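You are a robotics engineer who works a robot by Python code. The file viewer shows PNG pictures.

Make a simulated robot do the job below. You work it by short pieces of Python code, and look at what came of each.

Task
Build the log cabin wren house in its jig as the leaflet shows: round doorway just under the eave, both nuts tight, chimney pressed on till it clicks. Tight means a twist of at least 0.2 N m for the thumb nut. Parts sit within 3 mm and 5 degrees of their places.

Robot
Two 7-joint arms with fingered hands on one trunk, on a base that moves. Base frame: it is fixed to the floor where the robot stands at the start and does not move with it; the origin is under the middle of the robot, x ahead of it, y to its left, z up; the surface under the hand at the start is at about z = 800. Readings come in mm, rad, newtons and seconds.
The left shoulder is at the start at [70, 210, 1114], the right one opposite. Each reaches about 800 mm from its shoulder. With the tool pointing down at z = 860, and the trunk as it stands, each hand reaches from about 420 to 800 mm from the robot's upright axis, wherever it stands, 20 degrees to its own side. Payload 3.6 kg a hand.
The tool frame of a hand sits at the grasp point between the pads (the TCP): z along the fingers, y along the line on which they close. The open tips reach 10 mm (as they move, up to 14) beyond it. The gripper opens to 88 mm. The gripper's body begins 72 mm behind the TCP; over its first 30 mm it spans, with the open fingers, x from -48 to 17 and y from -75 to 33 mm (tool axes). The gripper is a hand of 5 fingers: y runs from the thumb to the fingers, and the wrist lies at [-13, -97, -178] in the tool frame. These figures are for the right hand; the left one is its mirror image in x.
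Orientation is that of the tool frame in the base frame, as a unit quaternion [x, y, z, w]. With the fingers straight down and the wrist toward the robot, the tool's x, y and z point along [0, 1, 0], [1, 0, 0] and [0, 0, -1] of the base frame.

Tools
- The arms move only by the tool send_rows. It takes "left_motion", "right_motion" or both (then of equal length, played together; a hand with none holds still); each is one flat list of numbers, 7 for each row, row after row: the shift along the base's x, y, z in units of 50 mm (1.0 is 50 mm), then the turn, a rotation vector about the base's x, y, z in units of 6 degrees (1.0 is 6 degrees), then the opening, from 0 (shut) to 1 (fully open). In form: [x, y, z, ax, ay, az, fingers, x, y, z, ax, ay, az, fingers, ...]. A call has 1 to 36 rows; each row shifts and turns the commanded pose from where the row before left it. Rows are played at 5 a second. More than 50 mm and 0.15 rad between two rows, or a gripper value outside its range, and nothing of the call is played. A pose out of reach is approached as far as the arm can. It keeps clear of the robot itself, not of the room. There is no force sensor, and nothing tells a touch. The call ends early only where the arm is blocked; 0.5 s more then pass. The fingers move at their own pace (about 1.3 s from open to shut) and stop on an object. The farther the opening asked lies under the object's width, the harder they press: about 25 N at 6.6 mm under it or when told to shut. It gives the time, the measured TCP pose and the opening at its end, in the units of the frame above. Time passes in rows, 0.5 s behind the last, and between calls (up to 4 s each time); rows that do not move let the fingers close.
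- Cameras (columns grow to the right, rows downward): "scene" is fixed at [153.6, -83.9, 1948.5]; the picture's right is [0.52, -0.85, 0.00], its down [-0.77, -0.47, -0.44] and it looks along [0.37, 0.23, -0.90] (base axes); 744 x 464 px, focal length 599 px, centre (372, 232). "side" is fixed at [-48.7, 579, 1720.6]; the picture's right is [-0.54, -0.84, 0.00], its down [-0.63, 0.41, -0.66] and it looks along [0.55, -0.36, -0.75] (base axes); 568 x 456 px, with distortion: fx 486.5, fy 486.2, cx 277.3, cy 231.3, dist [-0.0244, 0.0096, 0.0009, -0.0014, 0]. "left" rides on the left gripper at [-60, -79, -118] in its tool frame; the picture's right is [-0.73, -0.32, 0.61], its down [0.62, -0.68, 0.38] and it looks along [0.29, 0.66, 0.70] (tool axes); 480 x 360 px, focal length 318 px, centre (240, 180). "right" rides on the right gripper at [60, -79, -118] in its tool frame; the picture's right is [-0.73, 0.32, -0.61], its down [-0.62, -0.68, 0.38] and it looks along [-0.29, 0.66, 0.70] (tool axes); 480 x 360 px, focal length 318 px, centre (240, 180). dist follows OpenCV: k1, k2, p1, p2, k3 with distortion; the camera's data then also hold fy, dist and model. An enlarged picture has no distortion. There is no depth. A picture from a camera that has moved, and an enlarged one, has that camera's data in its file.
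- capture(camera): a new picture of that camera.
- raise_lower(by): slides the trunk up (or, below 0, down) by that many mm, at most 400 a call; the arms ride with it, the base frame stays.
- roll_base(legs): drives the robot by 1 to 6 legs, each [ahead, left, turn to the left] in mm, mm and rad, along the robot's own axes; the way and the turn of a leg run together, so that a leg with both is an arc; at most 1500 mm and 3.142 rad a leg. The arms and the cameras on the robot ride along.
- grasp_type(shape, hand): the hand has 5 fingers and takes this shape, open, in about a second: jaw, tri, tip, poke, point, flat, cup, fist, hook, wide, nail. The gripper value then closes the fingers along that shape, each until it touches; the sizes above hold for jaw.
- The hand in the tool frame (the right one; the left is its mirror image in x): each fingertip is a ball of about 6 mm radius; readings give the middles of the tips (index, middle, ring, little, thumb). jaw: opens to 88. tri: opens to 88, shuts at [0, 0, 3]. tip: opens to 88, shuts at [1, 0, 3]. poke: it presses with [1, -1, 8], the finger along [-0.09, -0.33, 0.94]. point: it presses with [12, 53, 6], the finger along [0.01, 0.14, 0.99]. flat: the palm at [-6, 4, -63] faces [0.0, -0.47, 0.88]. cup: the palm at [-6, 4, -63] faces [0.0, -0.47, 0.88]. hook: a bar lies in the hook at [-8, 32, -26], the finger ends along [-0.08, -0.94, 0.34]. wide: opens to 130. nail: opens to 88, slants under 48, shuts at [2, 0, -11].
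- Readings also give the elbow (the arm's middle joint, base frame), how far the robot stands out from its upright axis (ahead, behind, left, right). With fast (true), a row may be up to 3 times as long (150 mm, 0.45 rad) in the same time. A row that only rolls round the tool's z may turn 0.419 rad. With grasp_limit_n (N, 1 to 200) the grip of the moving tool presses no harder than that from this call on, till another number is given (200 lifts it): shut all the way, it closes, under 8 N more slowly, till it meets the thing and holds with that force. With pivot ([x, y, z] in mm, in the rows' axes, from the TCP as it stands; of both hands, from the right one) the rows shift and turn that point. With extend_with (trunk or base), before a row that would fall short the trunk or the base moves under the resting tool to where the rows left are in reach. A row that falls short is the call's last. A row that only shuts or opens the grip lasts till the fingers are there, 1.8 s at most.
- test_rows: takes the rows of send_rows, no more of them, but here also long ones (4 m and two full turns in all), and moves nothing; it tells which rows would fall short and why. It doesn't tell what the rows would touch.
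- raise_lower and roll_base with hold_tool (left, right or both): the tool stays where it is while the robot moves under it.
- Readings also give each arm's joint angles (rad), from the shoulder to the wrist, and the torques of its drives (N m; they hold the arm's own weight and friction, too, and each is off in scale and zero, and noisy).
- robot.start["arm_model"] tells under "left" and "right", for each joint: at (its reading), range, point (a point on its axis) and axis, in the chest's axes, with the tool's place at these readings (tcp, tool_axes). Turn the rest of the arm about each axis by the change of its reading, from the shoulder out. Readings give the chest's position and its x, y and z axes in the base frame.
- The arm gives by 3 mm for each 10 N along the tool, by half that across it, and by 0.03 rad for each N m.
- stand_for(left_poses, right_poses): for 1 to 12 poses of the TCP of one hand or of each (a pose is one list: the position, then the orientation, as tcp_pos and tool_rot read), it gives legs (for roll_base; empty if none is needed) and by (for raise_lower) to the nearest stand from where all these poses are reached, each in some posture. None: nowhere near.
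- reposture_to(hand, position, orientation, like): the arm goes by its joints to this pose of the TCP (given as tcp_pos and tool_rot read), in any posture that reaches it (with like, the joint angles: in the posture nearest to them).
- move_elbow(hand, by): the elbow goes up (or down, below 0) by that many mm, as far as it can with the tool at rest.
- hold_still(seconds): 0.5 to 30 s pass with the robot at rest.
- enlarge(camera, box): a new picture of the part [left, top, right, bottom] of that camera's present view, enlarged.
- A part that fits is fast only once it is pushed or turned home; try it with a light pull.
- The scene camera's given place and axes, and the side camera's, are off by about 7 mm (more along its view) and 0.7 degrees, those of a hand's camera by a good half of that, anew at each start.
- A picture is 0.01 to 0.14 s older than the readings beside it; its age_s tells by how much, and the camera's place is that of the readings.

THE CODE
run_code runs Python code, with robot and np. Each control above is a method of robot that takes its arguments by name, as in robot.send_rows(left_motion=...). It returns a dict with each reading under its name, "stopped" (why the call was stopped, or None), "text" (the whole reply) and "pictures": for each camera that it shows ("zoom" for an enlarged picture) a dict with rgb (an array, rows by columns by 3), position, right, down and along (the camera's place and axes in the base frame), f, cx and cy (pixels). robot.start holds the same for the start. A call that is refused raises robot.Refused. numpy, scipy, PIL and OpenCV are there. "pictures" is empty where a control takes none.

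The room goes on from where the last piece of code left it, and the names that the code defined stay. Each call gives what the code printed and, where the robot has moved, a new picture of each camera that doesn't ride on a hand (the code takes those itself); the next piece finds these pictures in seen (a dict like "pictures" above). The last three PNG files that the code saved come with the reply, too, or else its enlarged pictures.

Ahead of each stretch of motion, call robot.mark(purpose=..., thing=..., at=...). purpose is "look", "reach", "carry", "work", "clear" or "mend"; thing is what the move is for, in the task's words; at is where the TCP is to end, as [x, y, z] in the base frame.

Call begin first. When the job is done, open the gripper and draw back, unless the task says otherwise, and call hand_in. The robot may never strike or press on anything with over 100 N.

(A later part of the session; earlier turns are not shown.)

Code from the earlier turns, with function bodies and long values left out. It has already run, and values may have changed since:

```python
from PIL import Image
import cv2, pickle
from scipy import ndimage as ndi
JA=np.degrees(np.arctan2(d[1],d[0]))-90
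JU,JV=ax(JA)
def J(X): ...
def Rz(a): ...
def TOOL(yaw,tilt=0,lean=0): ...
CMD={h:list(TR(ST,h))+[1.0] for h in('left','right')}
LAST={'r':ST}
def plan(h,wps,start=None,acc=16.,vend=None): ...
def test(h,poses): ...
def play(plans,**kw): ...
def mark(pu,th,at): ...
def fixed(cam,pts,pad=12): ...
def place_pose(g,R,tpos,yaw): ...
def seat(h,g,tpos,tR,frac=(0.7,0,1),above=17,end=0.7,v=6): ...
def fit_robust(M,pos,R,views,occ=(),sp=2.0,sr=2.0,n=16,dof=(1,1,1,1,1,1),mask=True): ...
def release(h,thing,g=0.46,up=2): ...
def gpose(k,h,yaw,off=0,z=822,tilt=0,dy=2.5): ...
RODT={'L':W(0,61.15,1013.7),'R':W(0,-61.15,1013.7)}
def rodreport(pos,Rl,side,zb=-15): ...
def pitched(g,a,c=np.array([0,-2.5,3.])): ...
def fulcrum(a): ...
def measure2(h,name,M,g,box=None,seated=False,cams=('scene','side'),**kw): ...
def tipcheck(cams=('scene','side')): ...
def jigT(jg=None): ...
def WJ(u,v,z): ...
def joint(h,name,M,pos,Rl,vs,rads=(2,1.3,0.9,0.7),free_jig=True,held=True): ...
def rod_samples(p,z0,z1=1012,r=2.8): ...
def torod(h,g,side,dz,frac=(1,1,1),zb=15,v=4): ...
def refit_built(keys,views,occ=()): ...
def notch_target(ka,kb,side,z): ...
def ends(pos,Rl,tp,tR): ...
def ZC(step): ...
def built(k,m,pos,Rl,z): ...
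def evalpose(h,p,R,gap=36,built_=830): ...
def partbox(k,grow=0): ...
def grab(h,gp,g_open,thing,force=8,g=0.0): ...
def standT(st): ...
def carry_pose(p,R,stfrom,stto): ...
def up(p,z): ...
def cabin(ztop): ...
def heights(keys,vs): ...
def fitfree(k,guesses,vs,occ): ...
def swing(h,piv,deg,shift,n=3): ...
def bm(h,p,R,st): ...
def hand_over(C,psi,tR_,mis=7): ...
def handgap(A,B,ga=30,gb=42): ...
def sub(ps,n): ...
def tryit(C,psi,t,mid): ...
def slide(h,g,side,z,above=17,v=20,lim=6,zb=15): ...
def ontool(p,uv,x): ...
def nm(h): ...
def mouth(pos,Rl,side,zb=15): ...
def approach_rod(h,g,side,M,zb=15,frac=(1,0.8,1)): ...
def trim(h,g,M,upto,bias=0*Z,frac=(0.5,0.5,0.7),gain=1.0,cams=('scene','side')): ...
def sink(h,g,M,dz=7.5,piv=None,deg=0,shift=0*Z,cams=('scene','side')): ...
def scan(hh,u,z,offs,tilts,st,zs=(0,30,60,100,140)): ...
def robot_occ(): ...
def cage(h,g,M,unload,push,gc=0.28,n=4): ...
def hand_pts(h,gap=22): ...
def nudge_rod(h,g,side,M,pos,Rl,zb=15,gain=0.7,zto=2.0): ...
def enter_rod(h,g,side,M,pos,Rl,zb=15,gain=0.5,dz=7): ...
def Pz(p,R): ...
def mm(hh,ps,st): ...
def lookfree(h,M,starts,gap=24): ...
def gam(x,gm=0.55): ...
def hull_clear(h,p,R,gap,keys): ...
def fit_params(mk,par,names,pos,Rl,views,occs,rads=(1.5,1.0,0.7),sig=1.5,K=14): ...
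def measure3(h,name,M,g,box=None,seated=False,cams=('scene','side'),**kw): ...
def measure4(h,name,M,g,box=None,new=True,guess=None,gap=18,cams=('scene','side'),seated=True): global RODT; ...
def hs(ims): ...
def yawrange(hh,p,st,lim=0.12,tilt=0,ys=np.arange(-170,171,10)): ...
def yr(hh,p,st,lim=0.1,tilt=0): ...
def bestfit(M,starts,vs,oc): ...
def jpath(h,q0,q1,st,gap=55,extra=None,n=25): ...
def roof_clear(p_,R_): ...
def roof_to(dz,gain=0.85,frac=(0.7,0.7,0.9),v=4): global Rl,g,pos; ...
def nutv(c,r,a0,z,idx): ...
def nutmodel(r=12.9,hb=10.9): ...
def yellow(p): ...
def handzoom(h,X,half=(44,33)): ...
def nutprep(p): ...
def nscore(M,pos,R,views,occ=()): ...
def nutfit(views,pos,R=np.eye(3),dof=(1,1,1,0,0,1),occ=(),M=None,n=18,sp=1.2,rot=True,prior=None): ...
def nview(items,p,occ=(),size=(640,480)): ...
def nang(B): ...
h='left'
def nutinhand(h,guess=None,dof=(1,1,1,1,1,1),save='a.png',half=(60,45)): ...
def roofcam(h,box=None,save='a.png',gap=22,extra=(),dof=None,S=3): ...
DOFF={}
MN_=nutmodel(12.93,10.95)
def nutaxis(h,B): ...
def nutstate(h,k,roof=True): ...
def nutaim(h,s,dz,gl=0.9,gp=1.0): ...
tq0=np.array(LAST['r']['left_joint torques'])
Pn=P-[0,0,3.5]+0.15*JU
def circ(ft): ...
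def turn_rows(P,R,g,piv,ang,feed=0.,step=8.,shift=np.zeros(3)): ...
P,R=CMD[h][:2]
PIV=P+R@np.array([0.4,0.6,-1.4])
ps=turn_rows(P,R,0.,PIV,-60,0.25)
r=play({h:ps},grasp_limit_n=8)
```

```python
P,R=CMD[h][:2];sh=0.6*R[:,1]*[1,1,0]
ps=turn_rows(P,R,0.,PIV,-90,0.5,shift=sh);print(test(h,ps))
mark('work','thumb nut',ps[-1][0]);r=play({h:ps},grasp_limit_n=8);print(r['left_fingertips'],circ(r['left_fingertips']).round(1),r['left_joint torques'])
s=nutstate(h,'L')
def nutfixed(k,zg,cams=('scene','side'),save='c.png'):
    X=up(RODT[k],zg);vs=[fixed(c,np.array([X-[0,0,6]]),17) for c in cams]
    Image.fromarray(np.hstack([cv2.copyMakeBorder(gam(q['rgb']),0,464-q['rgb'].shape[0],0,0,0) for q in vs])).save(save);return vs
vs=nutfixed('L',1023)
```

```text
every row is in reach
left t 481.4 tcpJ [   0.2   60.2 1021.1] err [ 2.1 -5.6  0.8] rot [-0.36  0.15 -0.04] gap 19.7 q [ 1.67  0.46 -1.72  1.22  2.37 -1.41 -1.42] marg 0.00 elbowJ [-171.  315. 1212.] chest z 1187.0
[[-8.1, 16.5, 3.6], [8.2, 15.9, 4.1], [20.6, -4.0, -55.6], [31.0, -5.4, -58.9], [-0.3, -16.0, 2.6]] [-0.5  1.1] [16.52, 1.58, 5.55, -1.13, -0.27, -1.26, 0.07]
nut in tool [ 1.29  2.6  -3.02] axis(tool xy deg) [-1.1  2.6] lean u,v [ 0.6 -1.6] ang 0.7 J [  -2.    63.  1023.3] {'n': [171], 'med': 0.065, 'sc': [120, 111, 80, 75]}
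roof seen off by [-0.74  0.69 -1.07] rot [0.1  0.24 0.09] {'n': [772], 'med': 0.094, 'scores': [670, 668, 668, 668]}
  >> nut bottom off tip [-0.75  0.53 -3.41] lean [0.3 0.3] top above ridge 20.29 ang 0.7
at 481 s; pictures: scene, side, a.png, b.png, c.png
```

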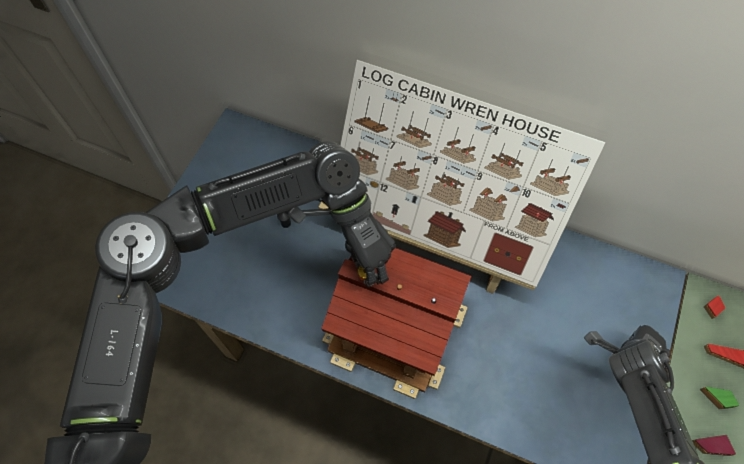

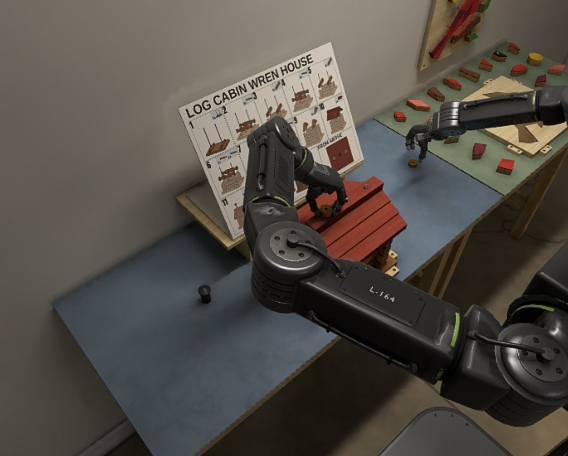

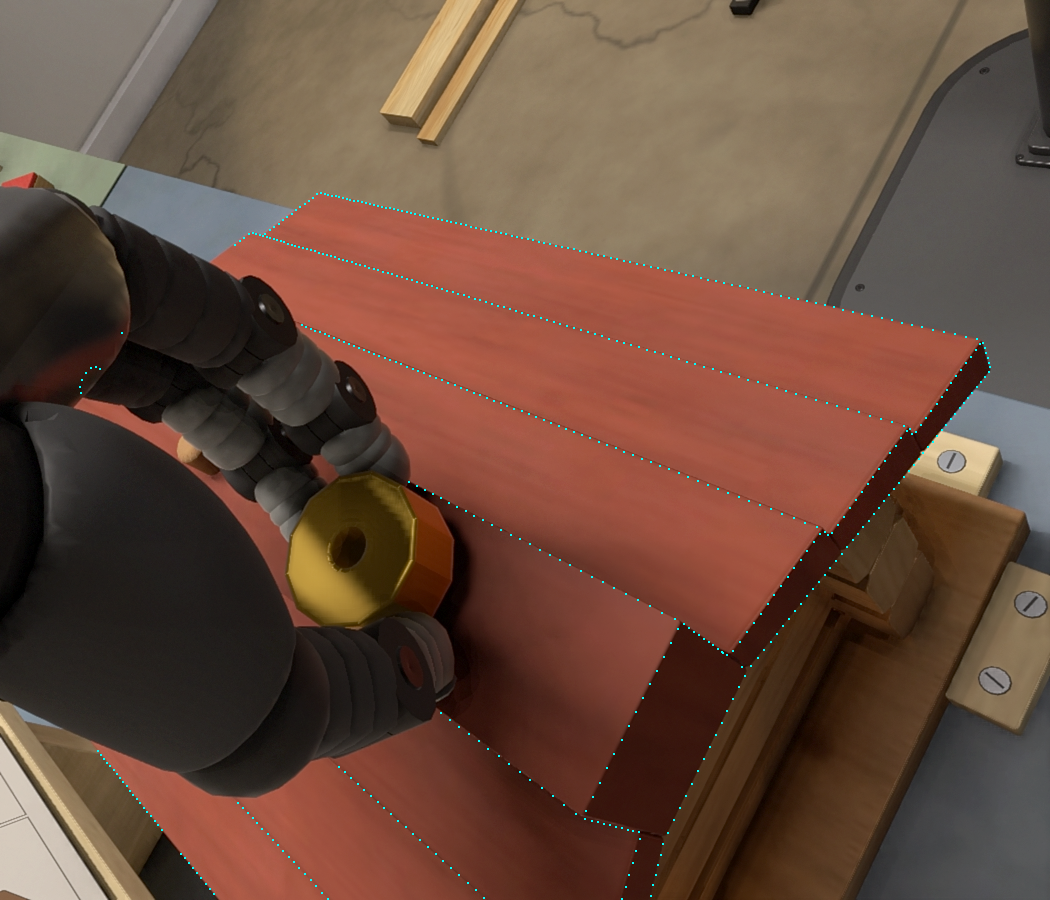

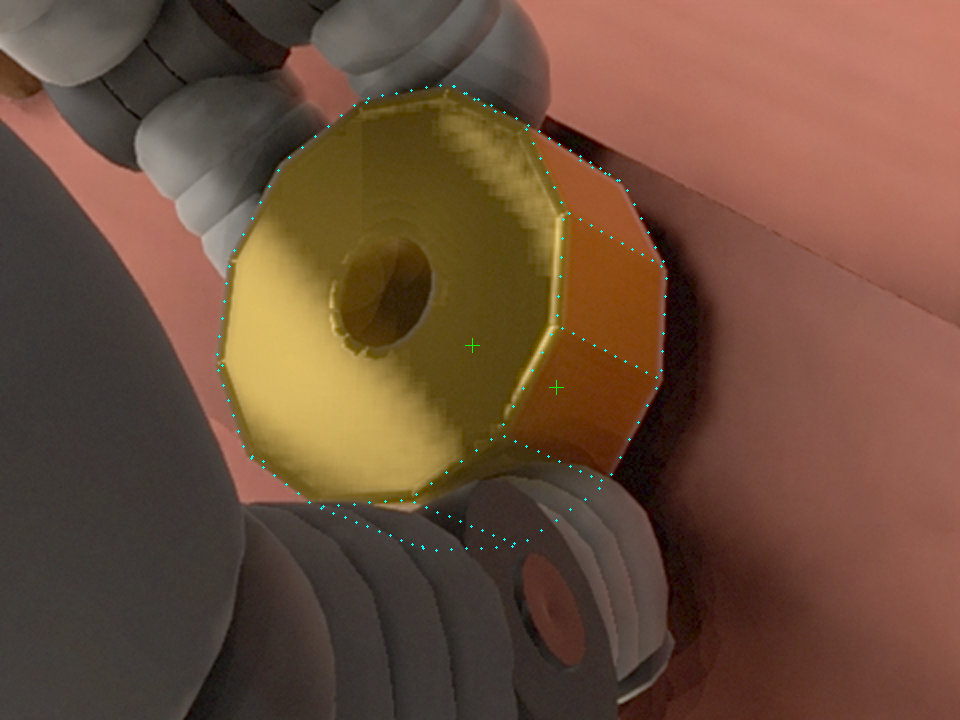

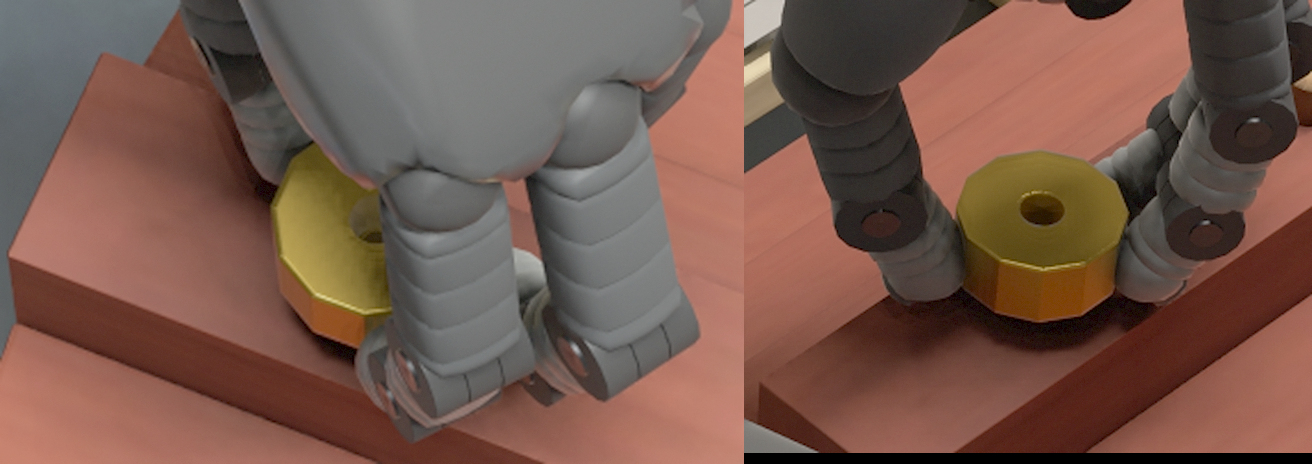

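```python
def nutz(k,zg,vs=None,cams=('scene','side'),dof=(0,0,1,0,0,1),save='c.png'):
    X=up(RODT[k],zg);vs=vs or [fixed(c,np.array([X-[0,0,6]]),17) for c in cams]
    for q in vs:
        nutprep(q);a=cv2.GaussianBlur(q['rgb'],(0,0),1.2).astype(np.float32)+1
        grey=((a.max(2)-a.min(2))/a.max(2)<0.2)&(a.max(2)>22);q['ex']=ndi.binary_dilation(ndi.binary_opening(grey,iterations=3),iterations=5).astype(np.uint8)
    use=[q for q in vs if q['ym'].sum()>1500];o=[]
    if not use: print('nut hidden');return None
    for q in use:
        try: a,B,info=nutfit([q],X,dof=dof,sp=0.8,n=12);o.append('%.2f/%.0f/%d'%(a[2]-1004,nang(B),info['sc'][0]))
        except Exception as e: o.append('-')
    a,B,info=nutfit(use,X,dof=dof,sp=0.8,n=12);print('nut top above ridge %.2f'%(a[2]-1004),'ang %.1f'%nang(B),'uv',J(a)[:2].round(2),o,info,'lean',np.degrees(Rz(JA).T@B[:,2])[:2].round(1))
    if save: Image.fromarray(np.hstack([nview([(MN_,a,B)],q,size=(640,int(640*q['rgb'].shape[0]/q['rgb'].shape[1])))[:398] for q in vs])).save(save)
    return a,B,vs
o=nutz('L',1023.4,vs);o2=nutz('L',1023.4,vs,dof=(1,1,1,1,1,1),save='b.png')
```

```text
nut top above ridge 18.66 ang 1.9 uv [-0.57 61.72] ['18.49/30/48', '18.67/3/107'] {'n': [76, 171], 'med': 0.115, 'sc': [147, 147, 146, 145]} lean [0. 0.]
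nut top above ridge 18.62 ang 29.3 uv [-0.68 61.49] ['15.12/29/68', '24.48/1/140'] {'n': [80, 167], 'med': 0.103, 'sc': [170, 169, 169, 169]} lean [0.7 0.6]
at 481 s; pictures: c.png, b.png
```

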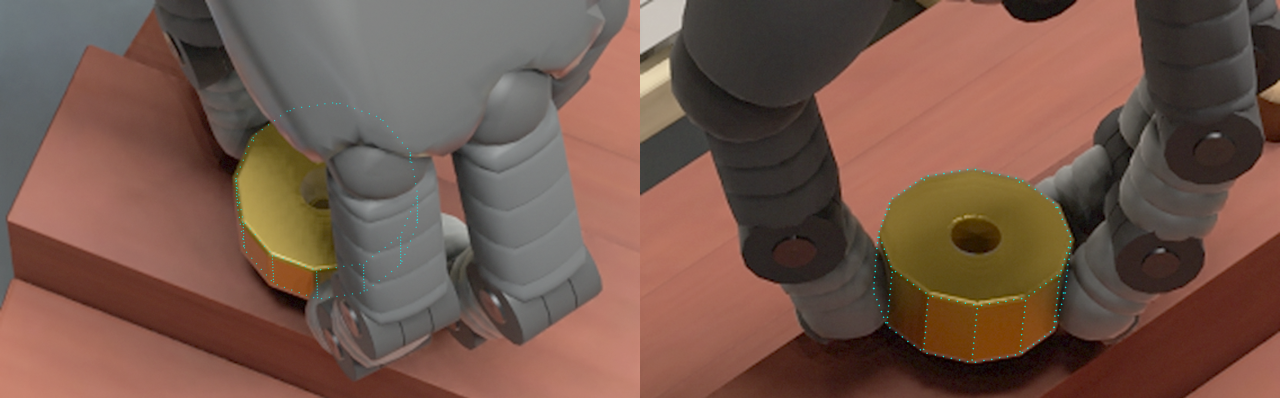

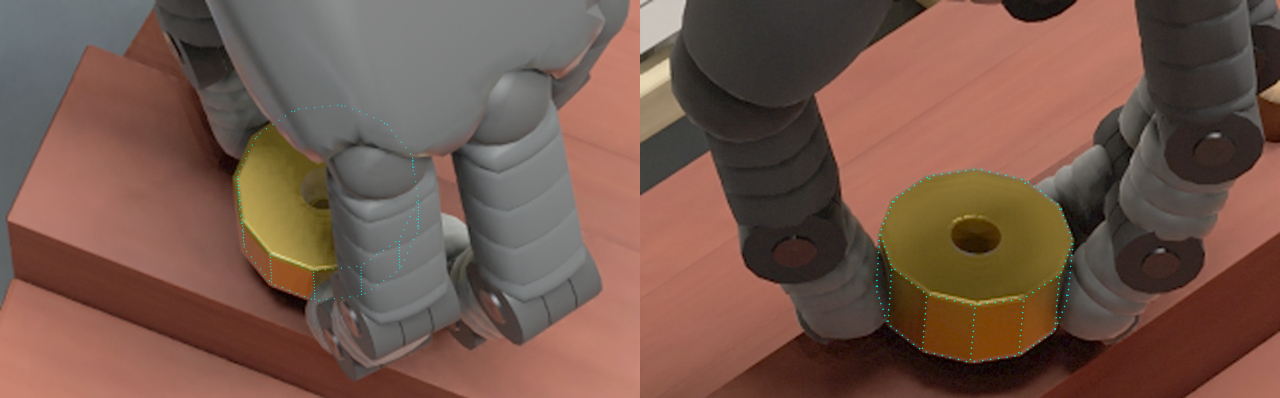

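```python
P,R=CMD[h][:2];mark('work','thumb nut',P);r=play({h:[(P,R,0.45)]});print(r['left_joint torques'])
T,Rr,pp=roofcam(h,gap=39,extra=[(MN_,o[0]+DOFF[h],o[1])]);OFF={'left':{-120:DOFF[h].copy(),30:Rz(JA)@np.array([-2.1,4.64,1.19])}}
o=nutz('L',1022.7,dof=(1,1,1,1,1,1))
Pn=up(RODT['L'],1021);n=7
ps=[(Pn+OFF[h][-120],TOOL(-114),0.45)]+[(Pn+OFF[h][-120]+(OFF[h][30]-OFF[h][-120])*(i/6),TOOL(-114+24*i-0.01*i),0.45) for i in range(1,7)]
try: print(test(h,ps))
except Exception as e: print('refused',e)
```

```text
left t 483.1 tcpJ [  -0.2   62.4 1019. ] err [ 1.8 -3.5 -1.3] rot [-0.25  0.11  0.07] gap 39.6 q [ 1.67  0.46 -1.72  1.22  2.37 -1.41 -1.42] marg 0.00 elbowJ [-171.  315. 1212.] chest z 1187.4
[16.93, 0.13, 7.87, -0.51, 0.34, 0.11, -0.01]
roof seen off by [-0.48 -0.09 -0.2 ] rot [0.03 0.15 0.16] {'n': [719], 'med': 0.09, 'scores': [628, 628, 628, 628]}
nut top above ridge 18.58 ang 29.3 uv [-0.56 61.51] ['21.11/1/50', '24.05/1/108'] {'n': [70, 127], 'med': 0.08, 'sc': [146, 146, 145, 145]} lean [0.5 0.3]
every row is in reach
at 483 s; pictures: scene, side, a.png, c.png
```

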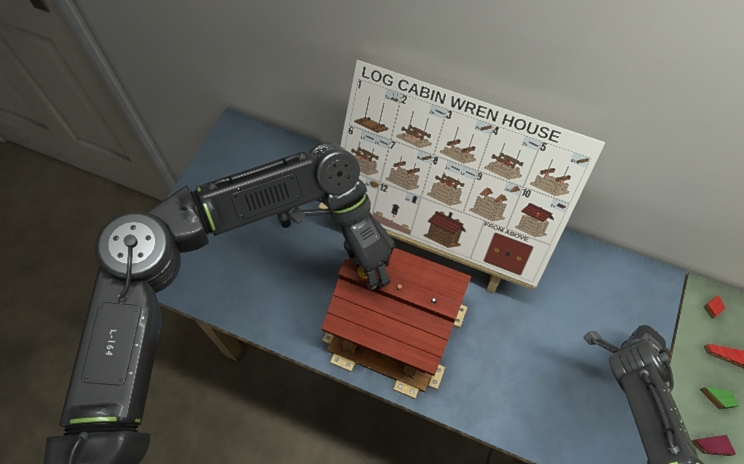

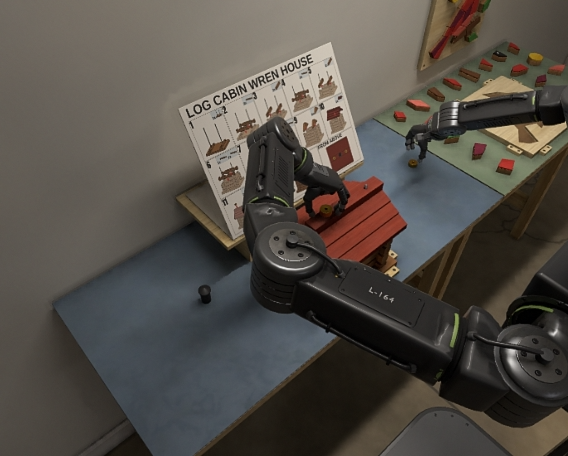

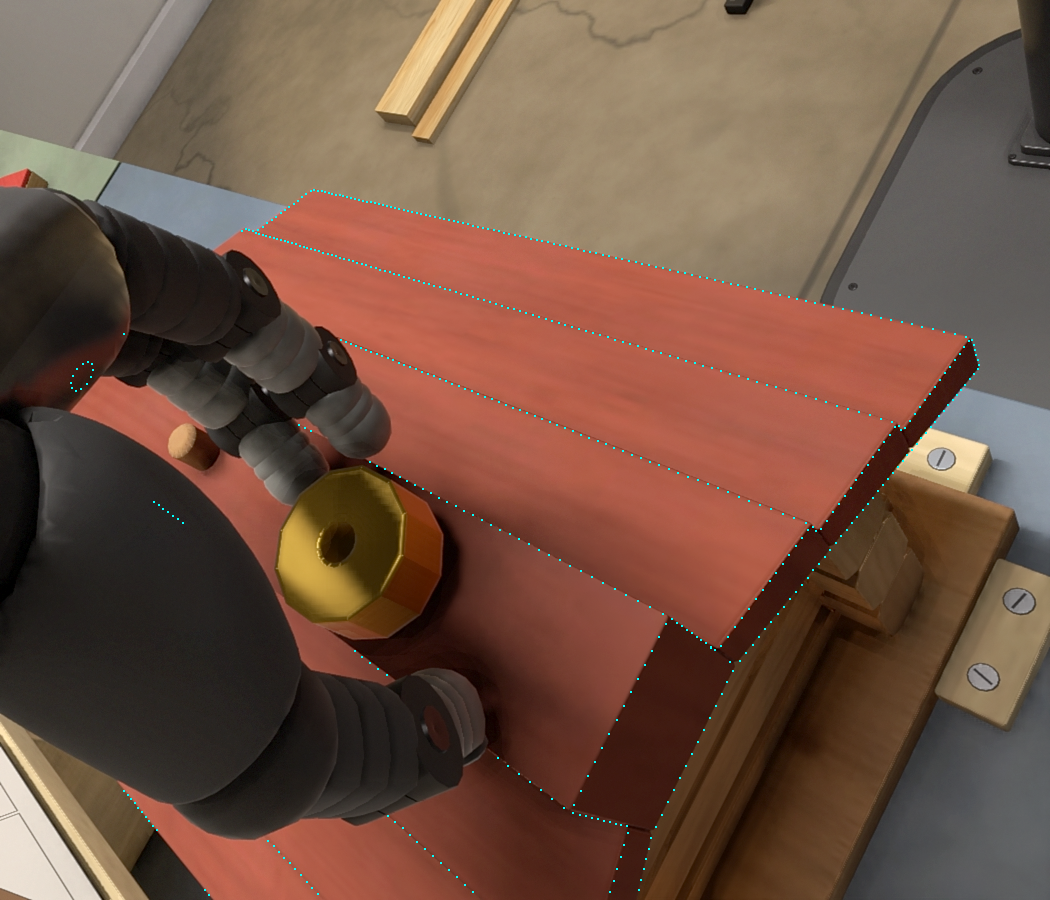

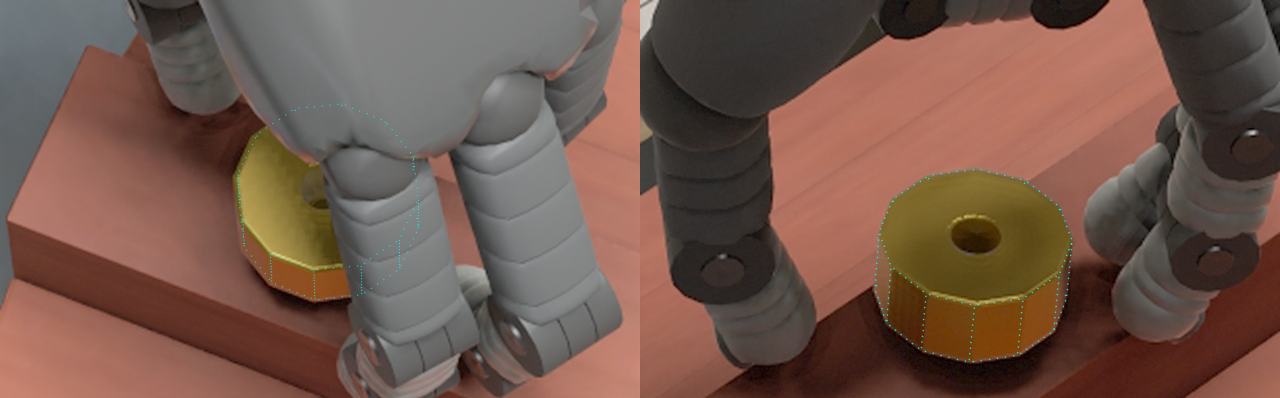

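```python
def offat(h,y):
    ks=sorted(OFF[h]);return np.array([np.interp(y,ks,[OFF[h][k][i] for k in ks]) for i in range(3)])
NIT={'left':np.array([0.5,0.5,-1.6]),'right':np.array([-0.5,0.5,-1.6])}
def npose(h,k,y,ztop,g): R=TOOL(y);return (up(RODT[k],ztop)+offat(h,y)-R@NIT[h],R,g)
def ease(y0,y1,vmax=23.5):
    d=abs(y1-y0);n=int(np.ceil(d/vmax))+1;w=np.ones(n);w[0]=w[-1]=0.55;w*=d/w.sum();return y0+np.sign(y1-y0)*np.cumsum(w)
ZT=1022.6
ps=[npose(h,'L',-114,ZT,0.45)]+[npose(h,'L',y,ZT,0.45) for y in ease(-114,30)]
print(len(ps),test(h,ps))
mark('work','thumb nut',ps[-1][0]);r=play({h:ps});print(r['left_joint torques'])
a,B,p=nutinhand(h,save='b.png')
T,Rr,pp=roofcam(h,gap=39,extra=[(MN_,a,B)]);print('rod axis in tool',(CMD[h][1].T@(T(up(RODT['L'],ZT))-CMD[h][0])).round(2))
```

```text
9 every row is in reach
left t 485.5 tcpJ [  -0.3   62.  1020.1] err [ 2.5 -3.6 -2.1] rot [ 0.06 -0.32  0.19] gap 39.6 q [ 2.17  0.26 -2.22  1.87  1.4  -1.26  2.09] marg 0.16 elbowJ [-196.  260. 1340.] chest z 1186.0
[13.45, 0.69, 6.25, -2.04, -0.29, -0.33, 0.0]
nut in tool [ 0.05 -0.22 -2.13] axis(tool xy deg) [2.1 2.3] lean u,v [0.9 3. ] ang 2.1 J [  -3.1   65.6 1024.3] {'n': [130], 'med': 0.048, 'sc': [105, 105, 105, 105]}
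roof seen off by [-1.46  4.34  0.12] rot [0.12 0.12 0.5 ] {'n': [588], 'med': 0.06, 'scores': [428, 428, 428, 428]}
rod axis in tool [ 0.14  0.45 -0.65]
at 486 s; pictures: scene, side, b.png, a.png
```

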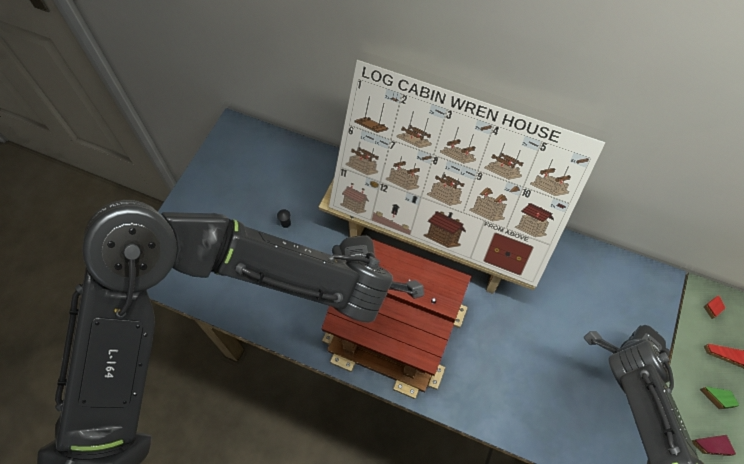

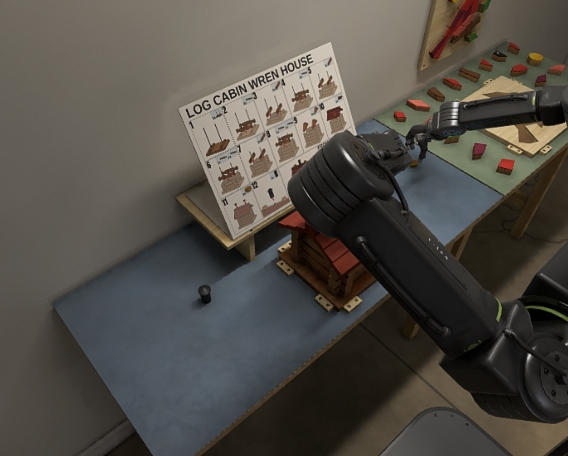

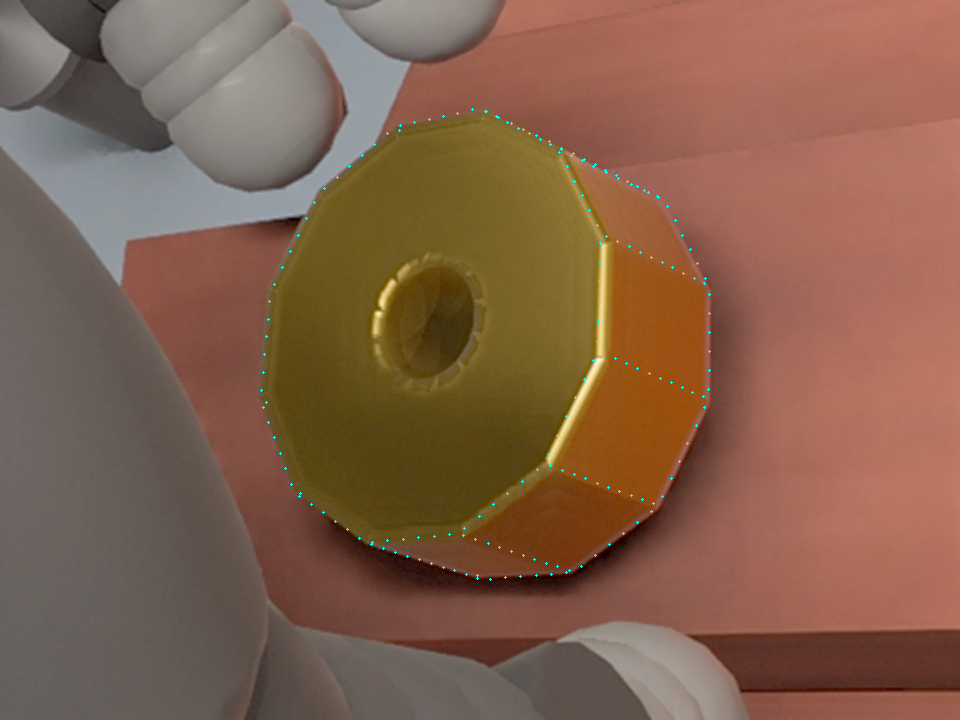

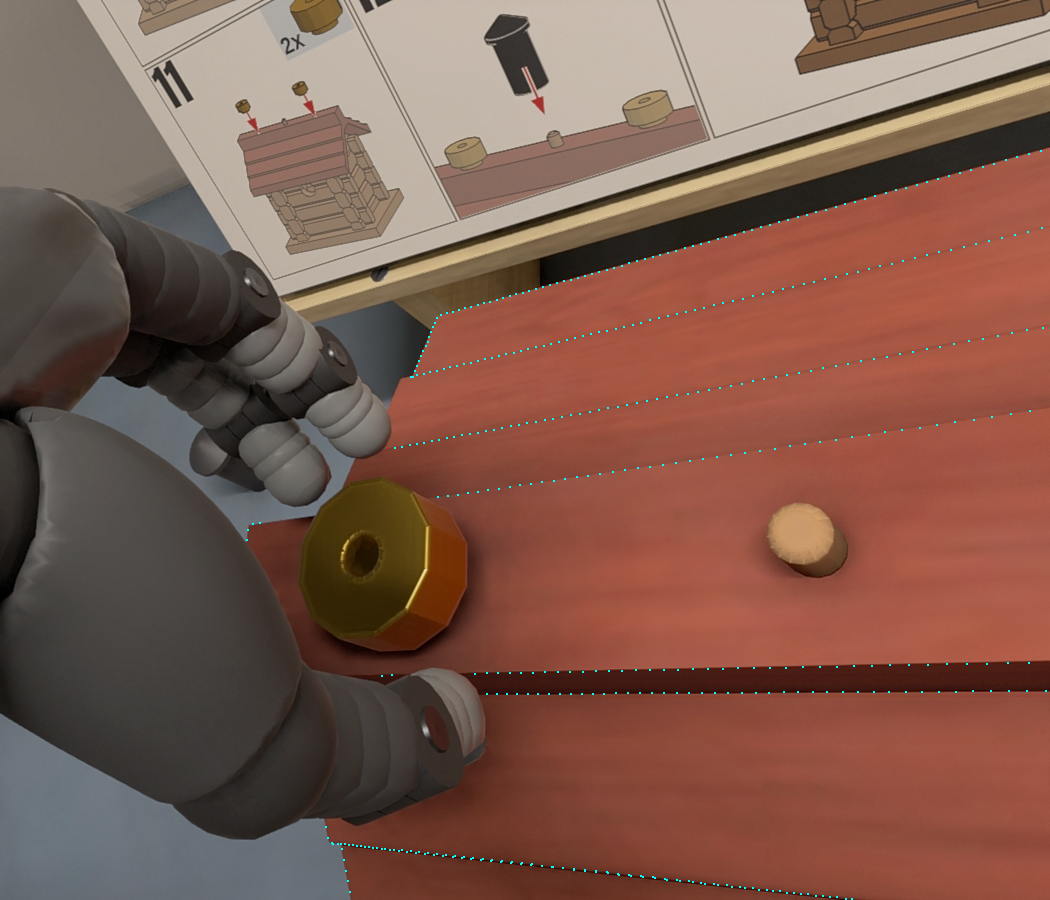

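```python
def stroke(h,k,y0,y1,zt,feed,force,vmax=17,opn=0.45,back=None):
    ps=[]
    if back is not None: ps+=[npose(h,k,y,zt,0.45) for y in ease(back,y0)]
    P,R=(ps[-1] if ps else CMD[h])[:2];ps.append((P,R,0.))
    ys=ease(y0,y1,vmax);ps+=[npose(h,k,y,zt-feed*min(1,0.35+0.65*(y-y0)/(y1-y0)),0.) for y in ys]
    if opn: ps.append((ps[-1][0],ps[-1][1],0.));ps.append((ps[-1][0],ps[-1][1],opn))
    mark('work','thumb nut',ps[-1][0]);return play({h:ps},grasp_limit_n=force)
r=stroke(h,'L',30,-120,ZT,1.2,8)
o=nutz('L',ZT-0.4,dof=(1,1,1,0,0,1))
```

```text
left t 490.2 tcpJ [   0.4   60.  1018.6] err [ 1.6 -2.3 -1. ] rot [-0.18 -0.18  0.2 ] gap 39.5 q [ 1.66  0.48 -1.69  1.28  2.3  -1.37 -1.4 ] marg 0.04 elbowJ [-171.  321. 1212.] chest z 1188.4
nut top above ridge 18.80 ang 9.2 uv [-1.05 62.05] ['20.31/27/44', '21.69/8/110'] {'n': [57, 142], 'med': 0.09, 'sc': [146, 145, 145, 144]} lean [0. 0.]
at 490 s; pictures: scene, side, c.png
```

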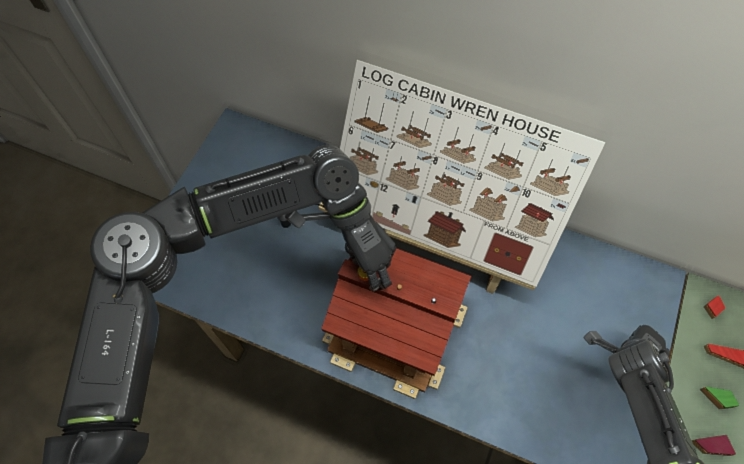

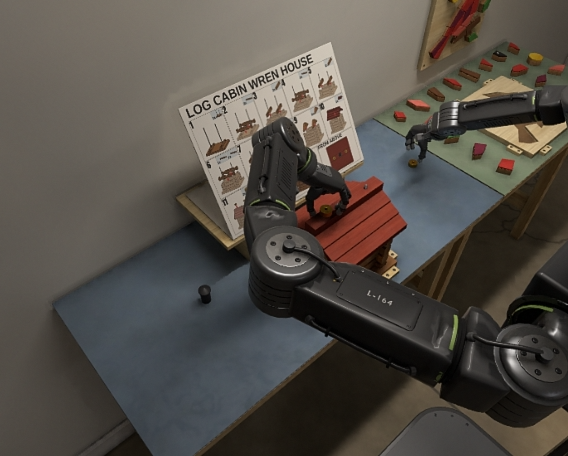

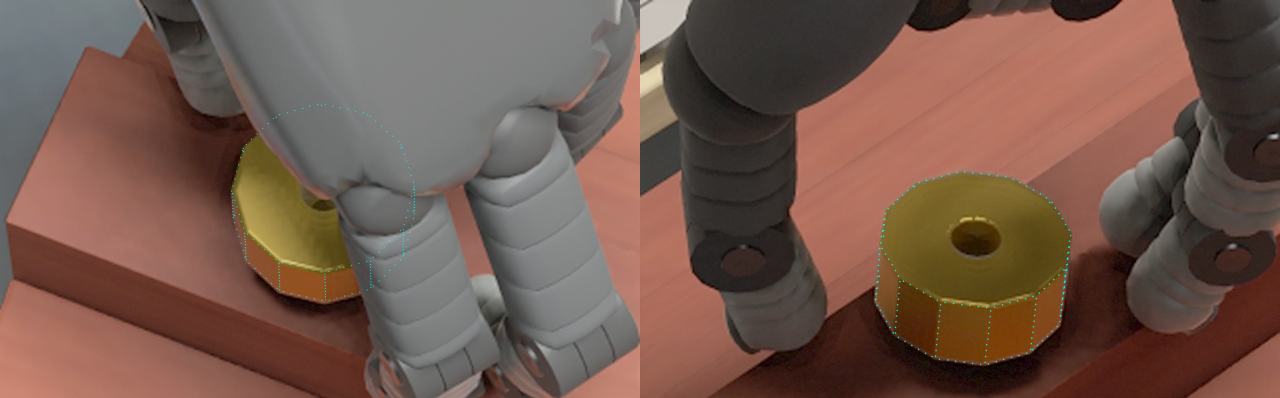

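```python
o=nutz('L',ZT-0.4,o[2]);
a,B,p=nutinhand(h,save='b.png')
T,Rr,pp=roofcam(h,gap=39,extra=[(MN_,a,B)]);print('rod axis in tool',(CMD[h][1].T@(T(up(RODT['L'],ZT))-CMD[h][0])).round(2),(Rz(JA).T@(T(RODT['L'])-RODT['L'])).round(2))
```

```text
nut top above ridge 18.23 ang 8.7 uv [-0.57 61.72] ['18.41/27/43', '18.24/9/95'] {'n': [68, 133], 'med': 0.106, 'sc': [129, 129, 128, 128]} lean [0. 0.]
nut in tool [ 0.76  0.26 -4.21] axis(tool xy deg) [1.6 0.7] lean u,v [ 1.  -1.4] ang 8.2 J [  -0.7   61.7 1023.8] {'n': [122], 'med': 0.049, 'sc': [103, 103, 102, 102]}
roof seen off by [ 0.83  4.23 -0.5 ] rot [-1.12  0.43  0.51] {'n': [728], 'med': 0.11, 'scores': [468, 457, 451, 450]}
rod axis in tool [-1.06 -3.98 -1.29] [ 0.34  4.4  -1.7 ]
at 490 s; pictures: c.png, b.png, a.png
```

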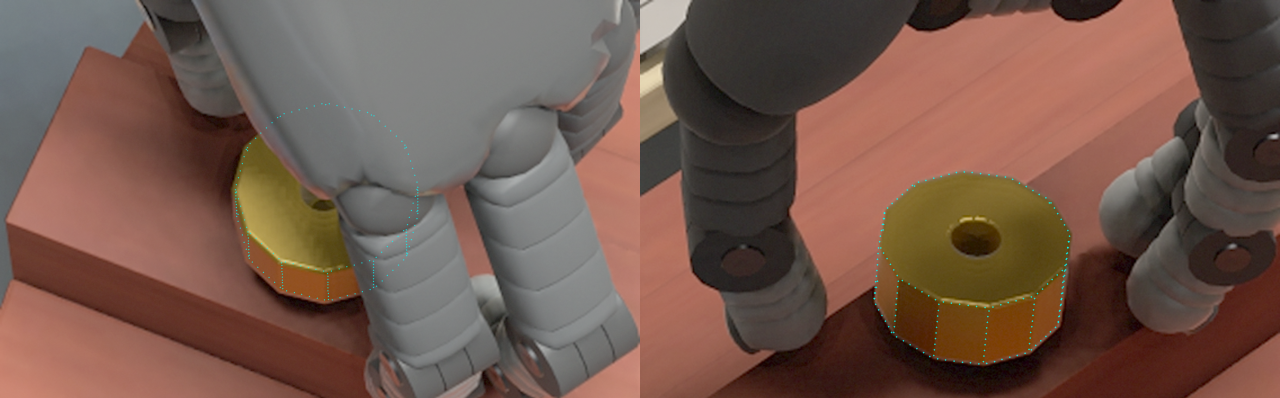

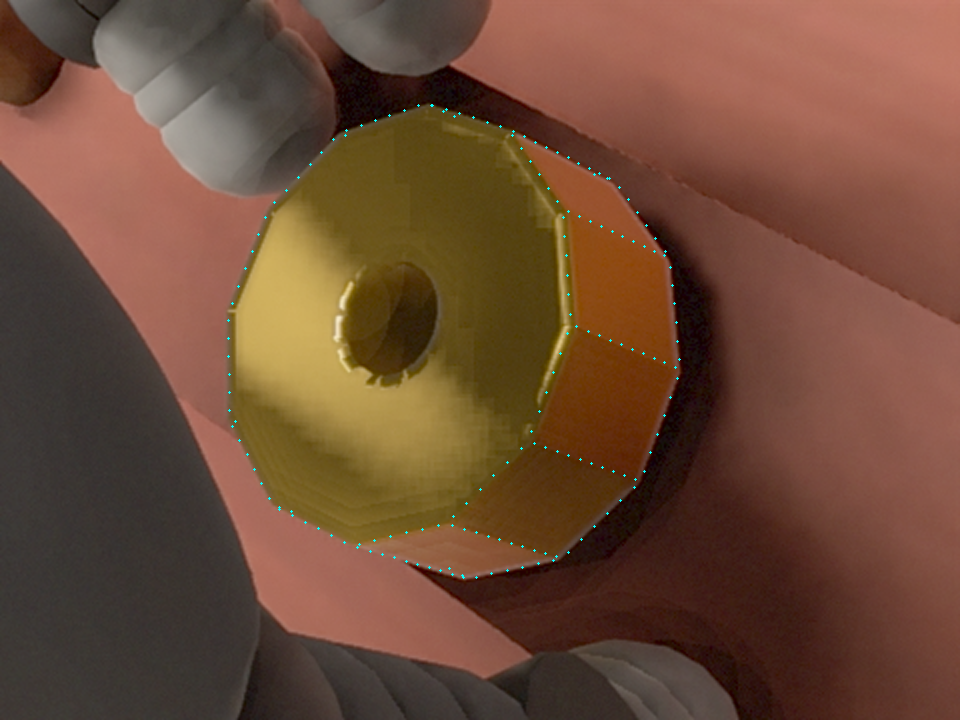

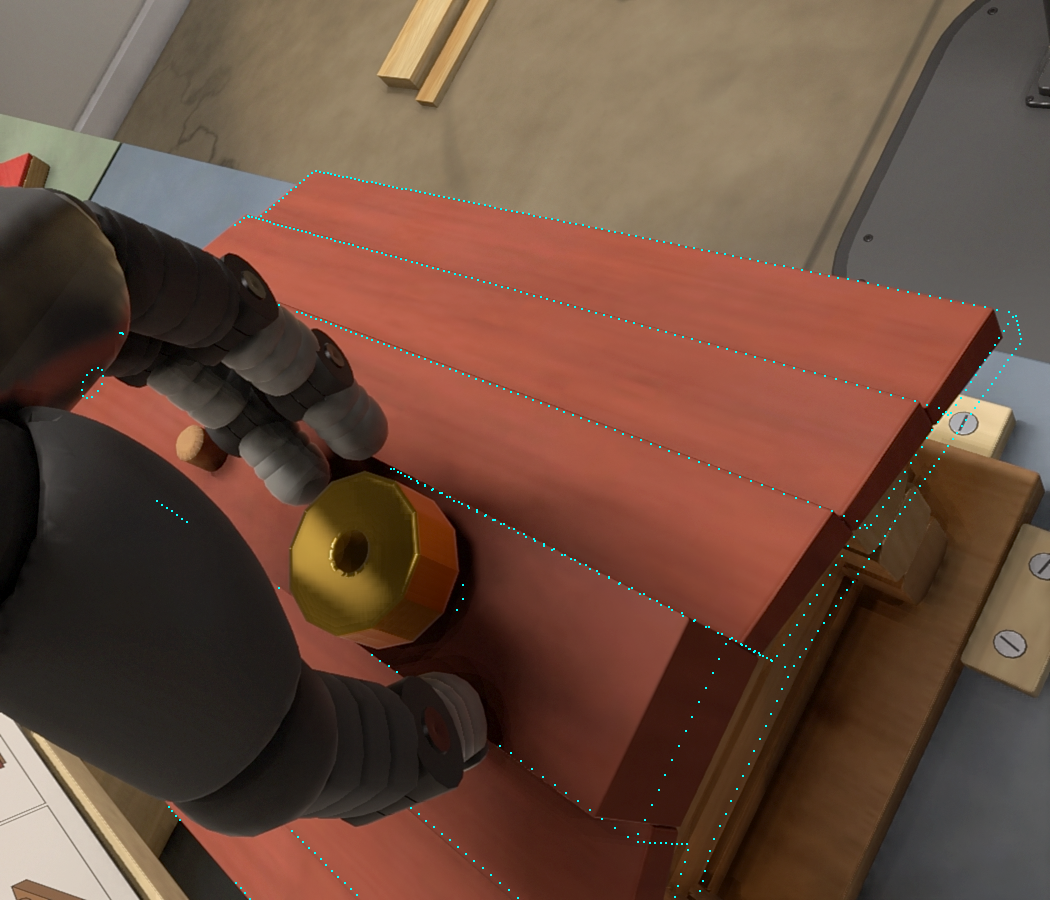

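```python
ZT=1004+18.23;NIT['left'][2]=-1.0;HL=[18.66,18.23]
for i in range(4):
    r=stroke(h,'L',30,-120,ZT,0.8,8,back=-120)
    if r['stopped']: break
    o=nutz('L',ZT-0.4);zt=o[0][2];HL.append(round(zt-1004,2));adv=ZT-zt;ZT=zt
    if not 0.2<adv<0.7: print('advance',adv);break
a,B,p=nutinhand(h,save='b.png');print(HL)
```

```text
left t 497.1 tcpJ [   1.3   57.9 1019.8] err [ 2.5 -4.4 -0.4] rot [0.08 0.22 0.2 ] gap 39.7 q [ 1.69  0.48 -1.73  1.26  2.34 -1.36 -1.41] marg 0.05 elbowJ [-172.  320. 1216.] chest z 1185.2
nut top above ridge 17.78 ang 16.2 uv [-0.57 61.72] ['18.11/30/42', '17.79/15/111'] {'n': [62, 144], 'med': 0.083, 'sc': [148, 147, 147, 146]} lean [0. 0.]
left t 504.0 tcpJ [   1.1   58.  1020. ] err [ 2.3 -4.3  0.2] rot [-0.03  0.25  0.2 ] gap 38.8 q [ 1.71  0.48 -1.75  1.26  2.36 -1.35 -1.42] marg 0.06 elbowJ [-171.  321. 1220.] chest z 1182.8
nut top above ridge 17.33 ang 23.0 uv [-0.57 61.72] ['17.08/23/44', '17.33/23/107'] {'n': [70, 129], 'med': 0.082, 'sc': [149, 149, 148, 148]} lean [0. 0.]
left t 510.8 tcpJ [   2.    58.7 1019.6] err [ 3.2 -3.7  0.3] rot [0.   0.   0.42] gap 39.3 q [ 1.68  0.48 -1.72  1.27  2.33 -1.36 -1.4 ] marg 0.06 elbowJ [-170.  319. 1214.] chest z 1188.0
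nut top above ridge 16.88 ang 27.9 uv [-0.57 61.72] ['16.81/28/48', '16.89/28/100'] {'n': [76, 131], 'med': 0.094, 'sc': [146, 146, 145, 144]} lean [0. 0.]
left t 518.1 tcpJ [   0.9   59.  1019.4] err [ 2.2 -3.3  0.5] rot [-0.07  0.15  0.42] gap 39.0 q [ 1.68  0.48 -1.72  1.27  2.33 -1.36 -1.4 ] marg 0.05 elbowJ [-171.  321. 1213.] chest z 1186.1
nut top above ridge 16.45 ang 3.4 uv [-0.57 61.72] ['16.17/1/44', '16.45/3/107'] {'n': [72, 140], 'med': 0.106, 'sc': [147, 146, 145, 145]} lean [0. 0.]
nut in tool [ 0.13 -0.37 -2.07] axis(tool xy deg) [2.1 0.7] lean u,v [ 1.5 -1.7] ang 2.1 J [  -0.9   62.6 1021. ] {'n': [138], 'med': 0.063, 'sc': [111, 111, 110, 109]}
[18.66, 18.23, np.float64(17.78), np.float64(17.33), np.float64(16.88), np.float64(16.45)]
at 518 s; pictures: scene, side, c.png, b.png
```

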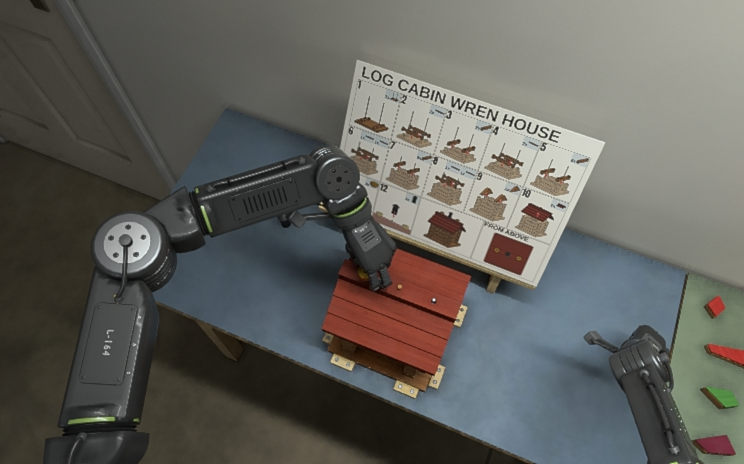

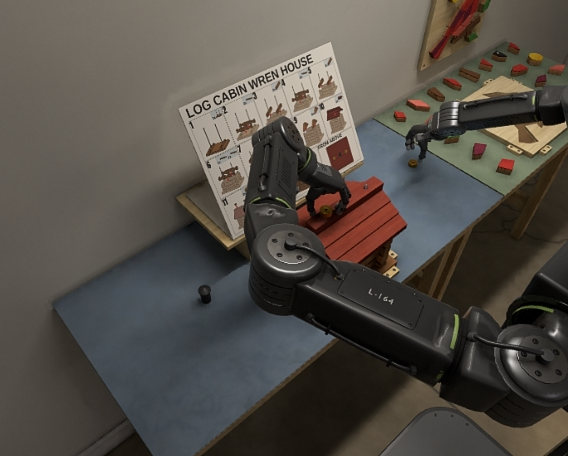

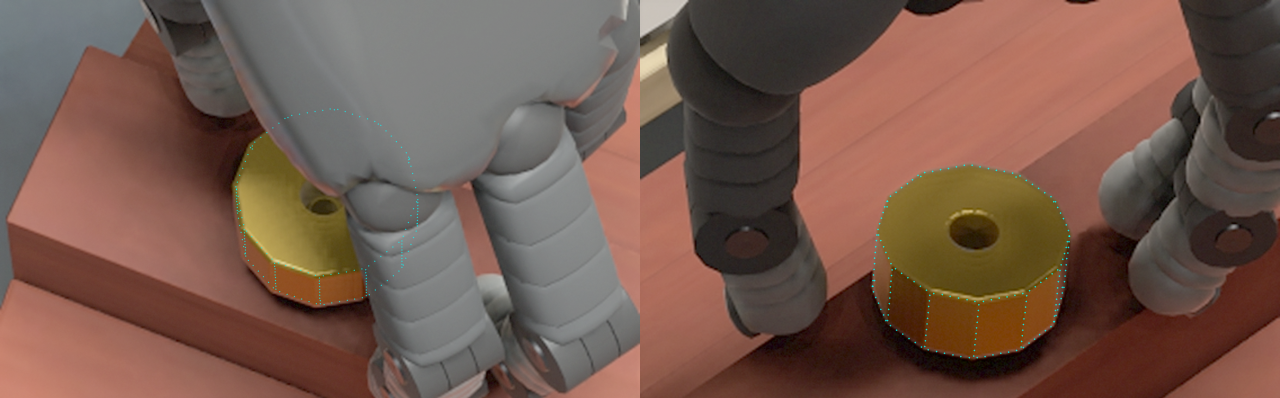

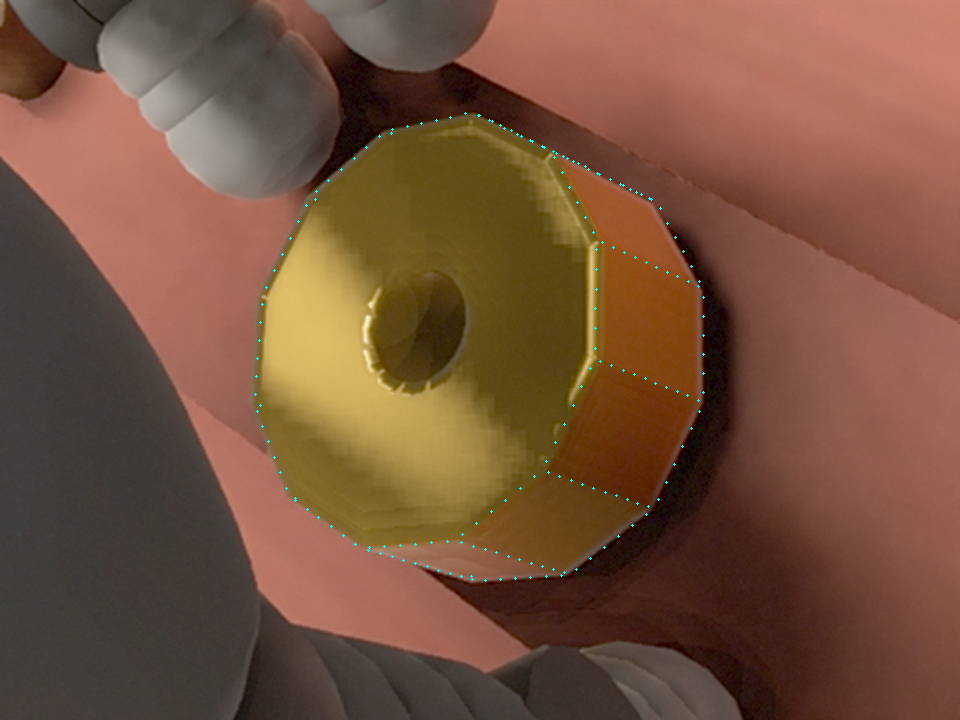

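```python
NIT['left'][2]=-0.6
for i in range(4):
    r=stroke(h,'L',30,-120,ZT,0.6,8,back=-120)
    if r['stopped']: break
    o=nutz('L',ZT-0.3);zt=o[0][2];HL.append(round(zt-1004,2));adv=ZT-zt;ZT=zt
    if not 0.37<adv<0.7: print('advance',adv);break
a,B,p=nutinhand(h,save='b.png');print(HL)
```

```text
left t 525.0 tcpJ [   0.9   57.9 1018.4] err [ 2.1 -4.4 -0.7] rot [ 0.07 -0.15  0.53] gap 39.0 q [ 1.68  0.48 -1.72  1.27  2.33 -1.35 -1.4 ] marg 0.06 elbowJ [-168.  322. 1216.] chest z 1188.2
nut top above ridge 16.06 ang 9.6 uv [-0.57 61.72] ['16.17/29/41', '16.08/10/107'] {'n': [70, 143], 'med': 0.098, 'sc': [145, 145, 144, 144]} lean [0. 0.]
left t 531.9 tcpJ [   1.4   58.2 1018.1] err [ 2.6 -4.1 -0.6] rot [-0.03  0.25  0.42] gap 39.2 q [ 1.66  0.48 -1.7   1.26  2.31 -1.37 -1.4 ] marg 0.04 elbowJ [-171.  321. 1213.] chest z 1188.3
nut top above ridge 15.72 ang 17.2 uv [-0.57 61.72] ['15.85/17/40', '15.71/17/111'] {'n': [64, 151], 'med': 0.101, 'sc': [150, 149, 149, 149]} lean [0. 0.]
advance 0.3479693005645004
nut in tool [-0.79  0.17 -1.94] axis(tool xy deg) [3.  1.3] lean u,v [ 2.  -2.6] ang 17.1 J [  -2.    62.6 1020.6] {'n': [132], 'med': 0.076, 'sc': [99, 98, 98, 97]}
[18.66, 18.23, np.float64(17.78), np.float64(17.33), np.float64(16.88), np.float64(16.45), np.float64(16.06), np.float64(15.72)]
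at 532 s; pictures: scene, side, c.png, b.png
```

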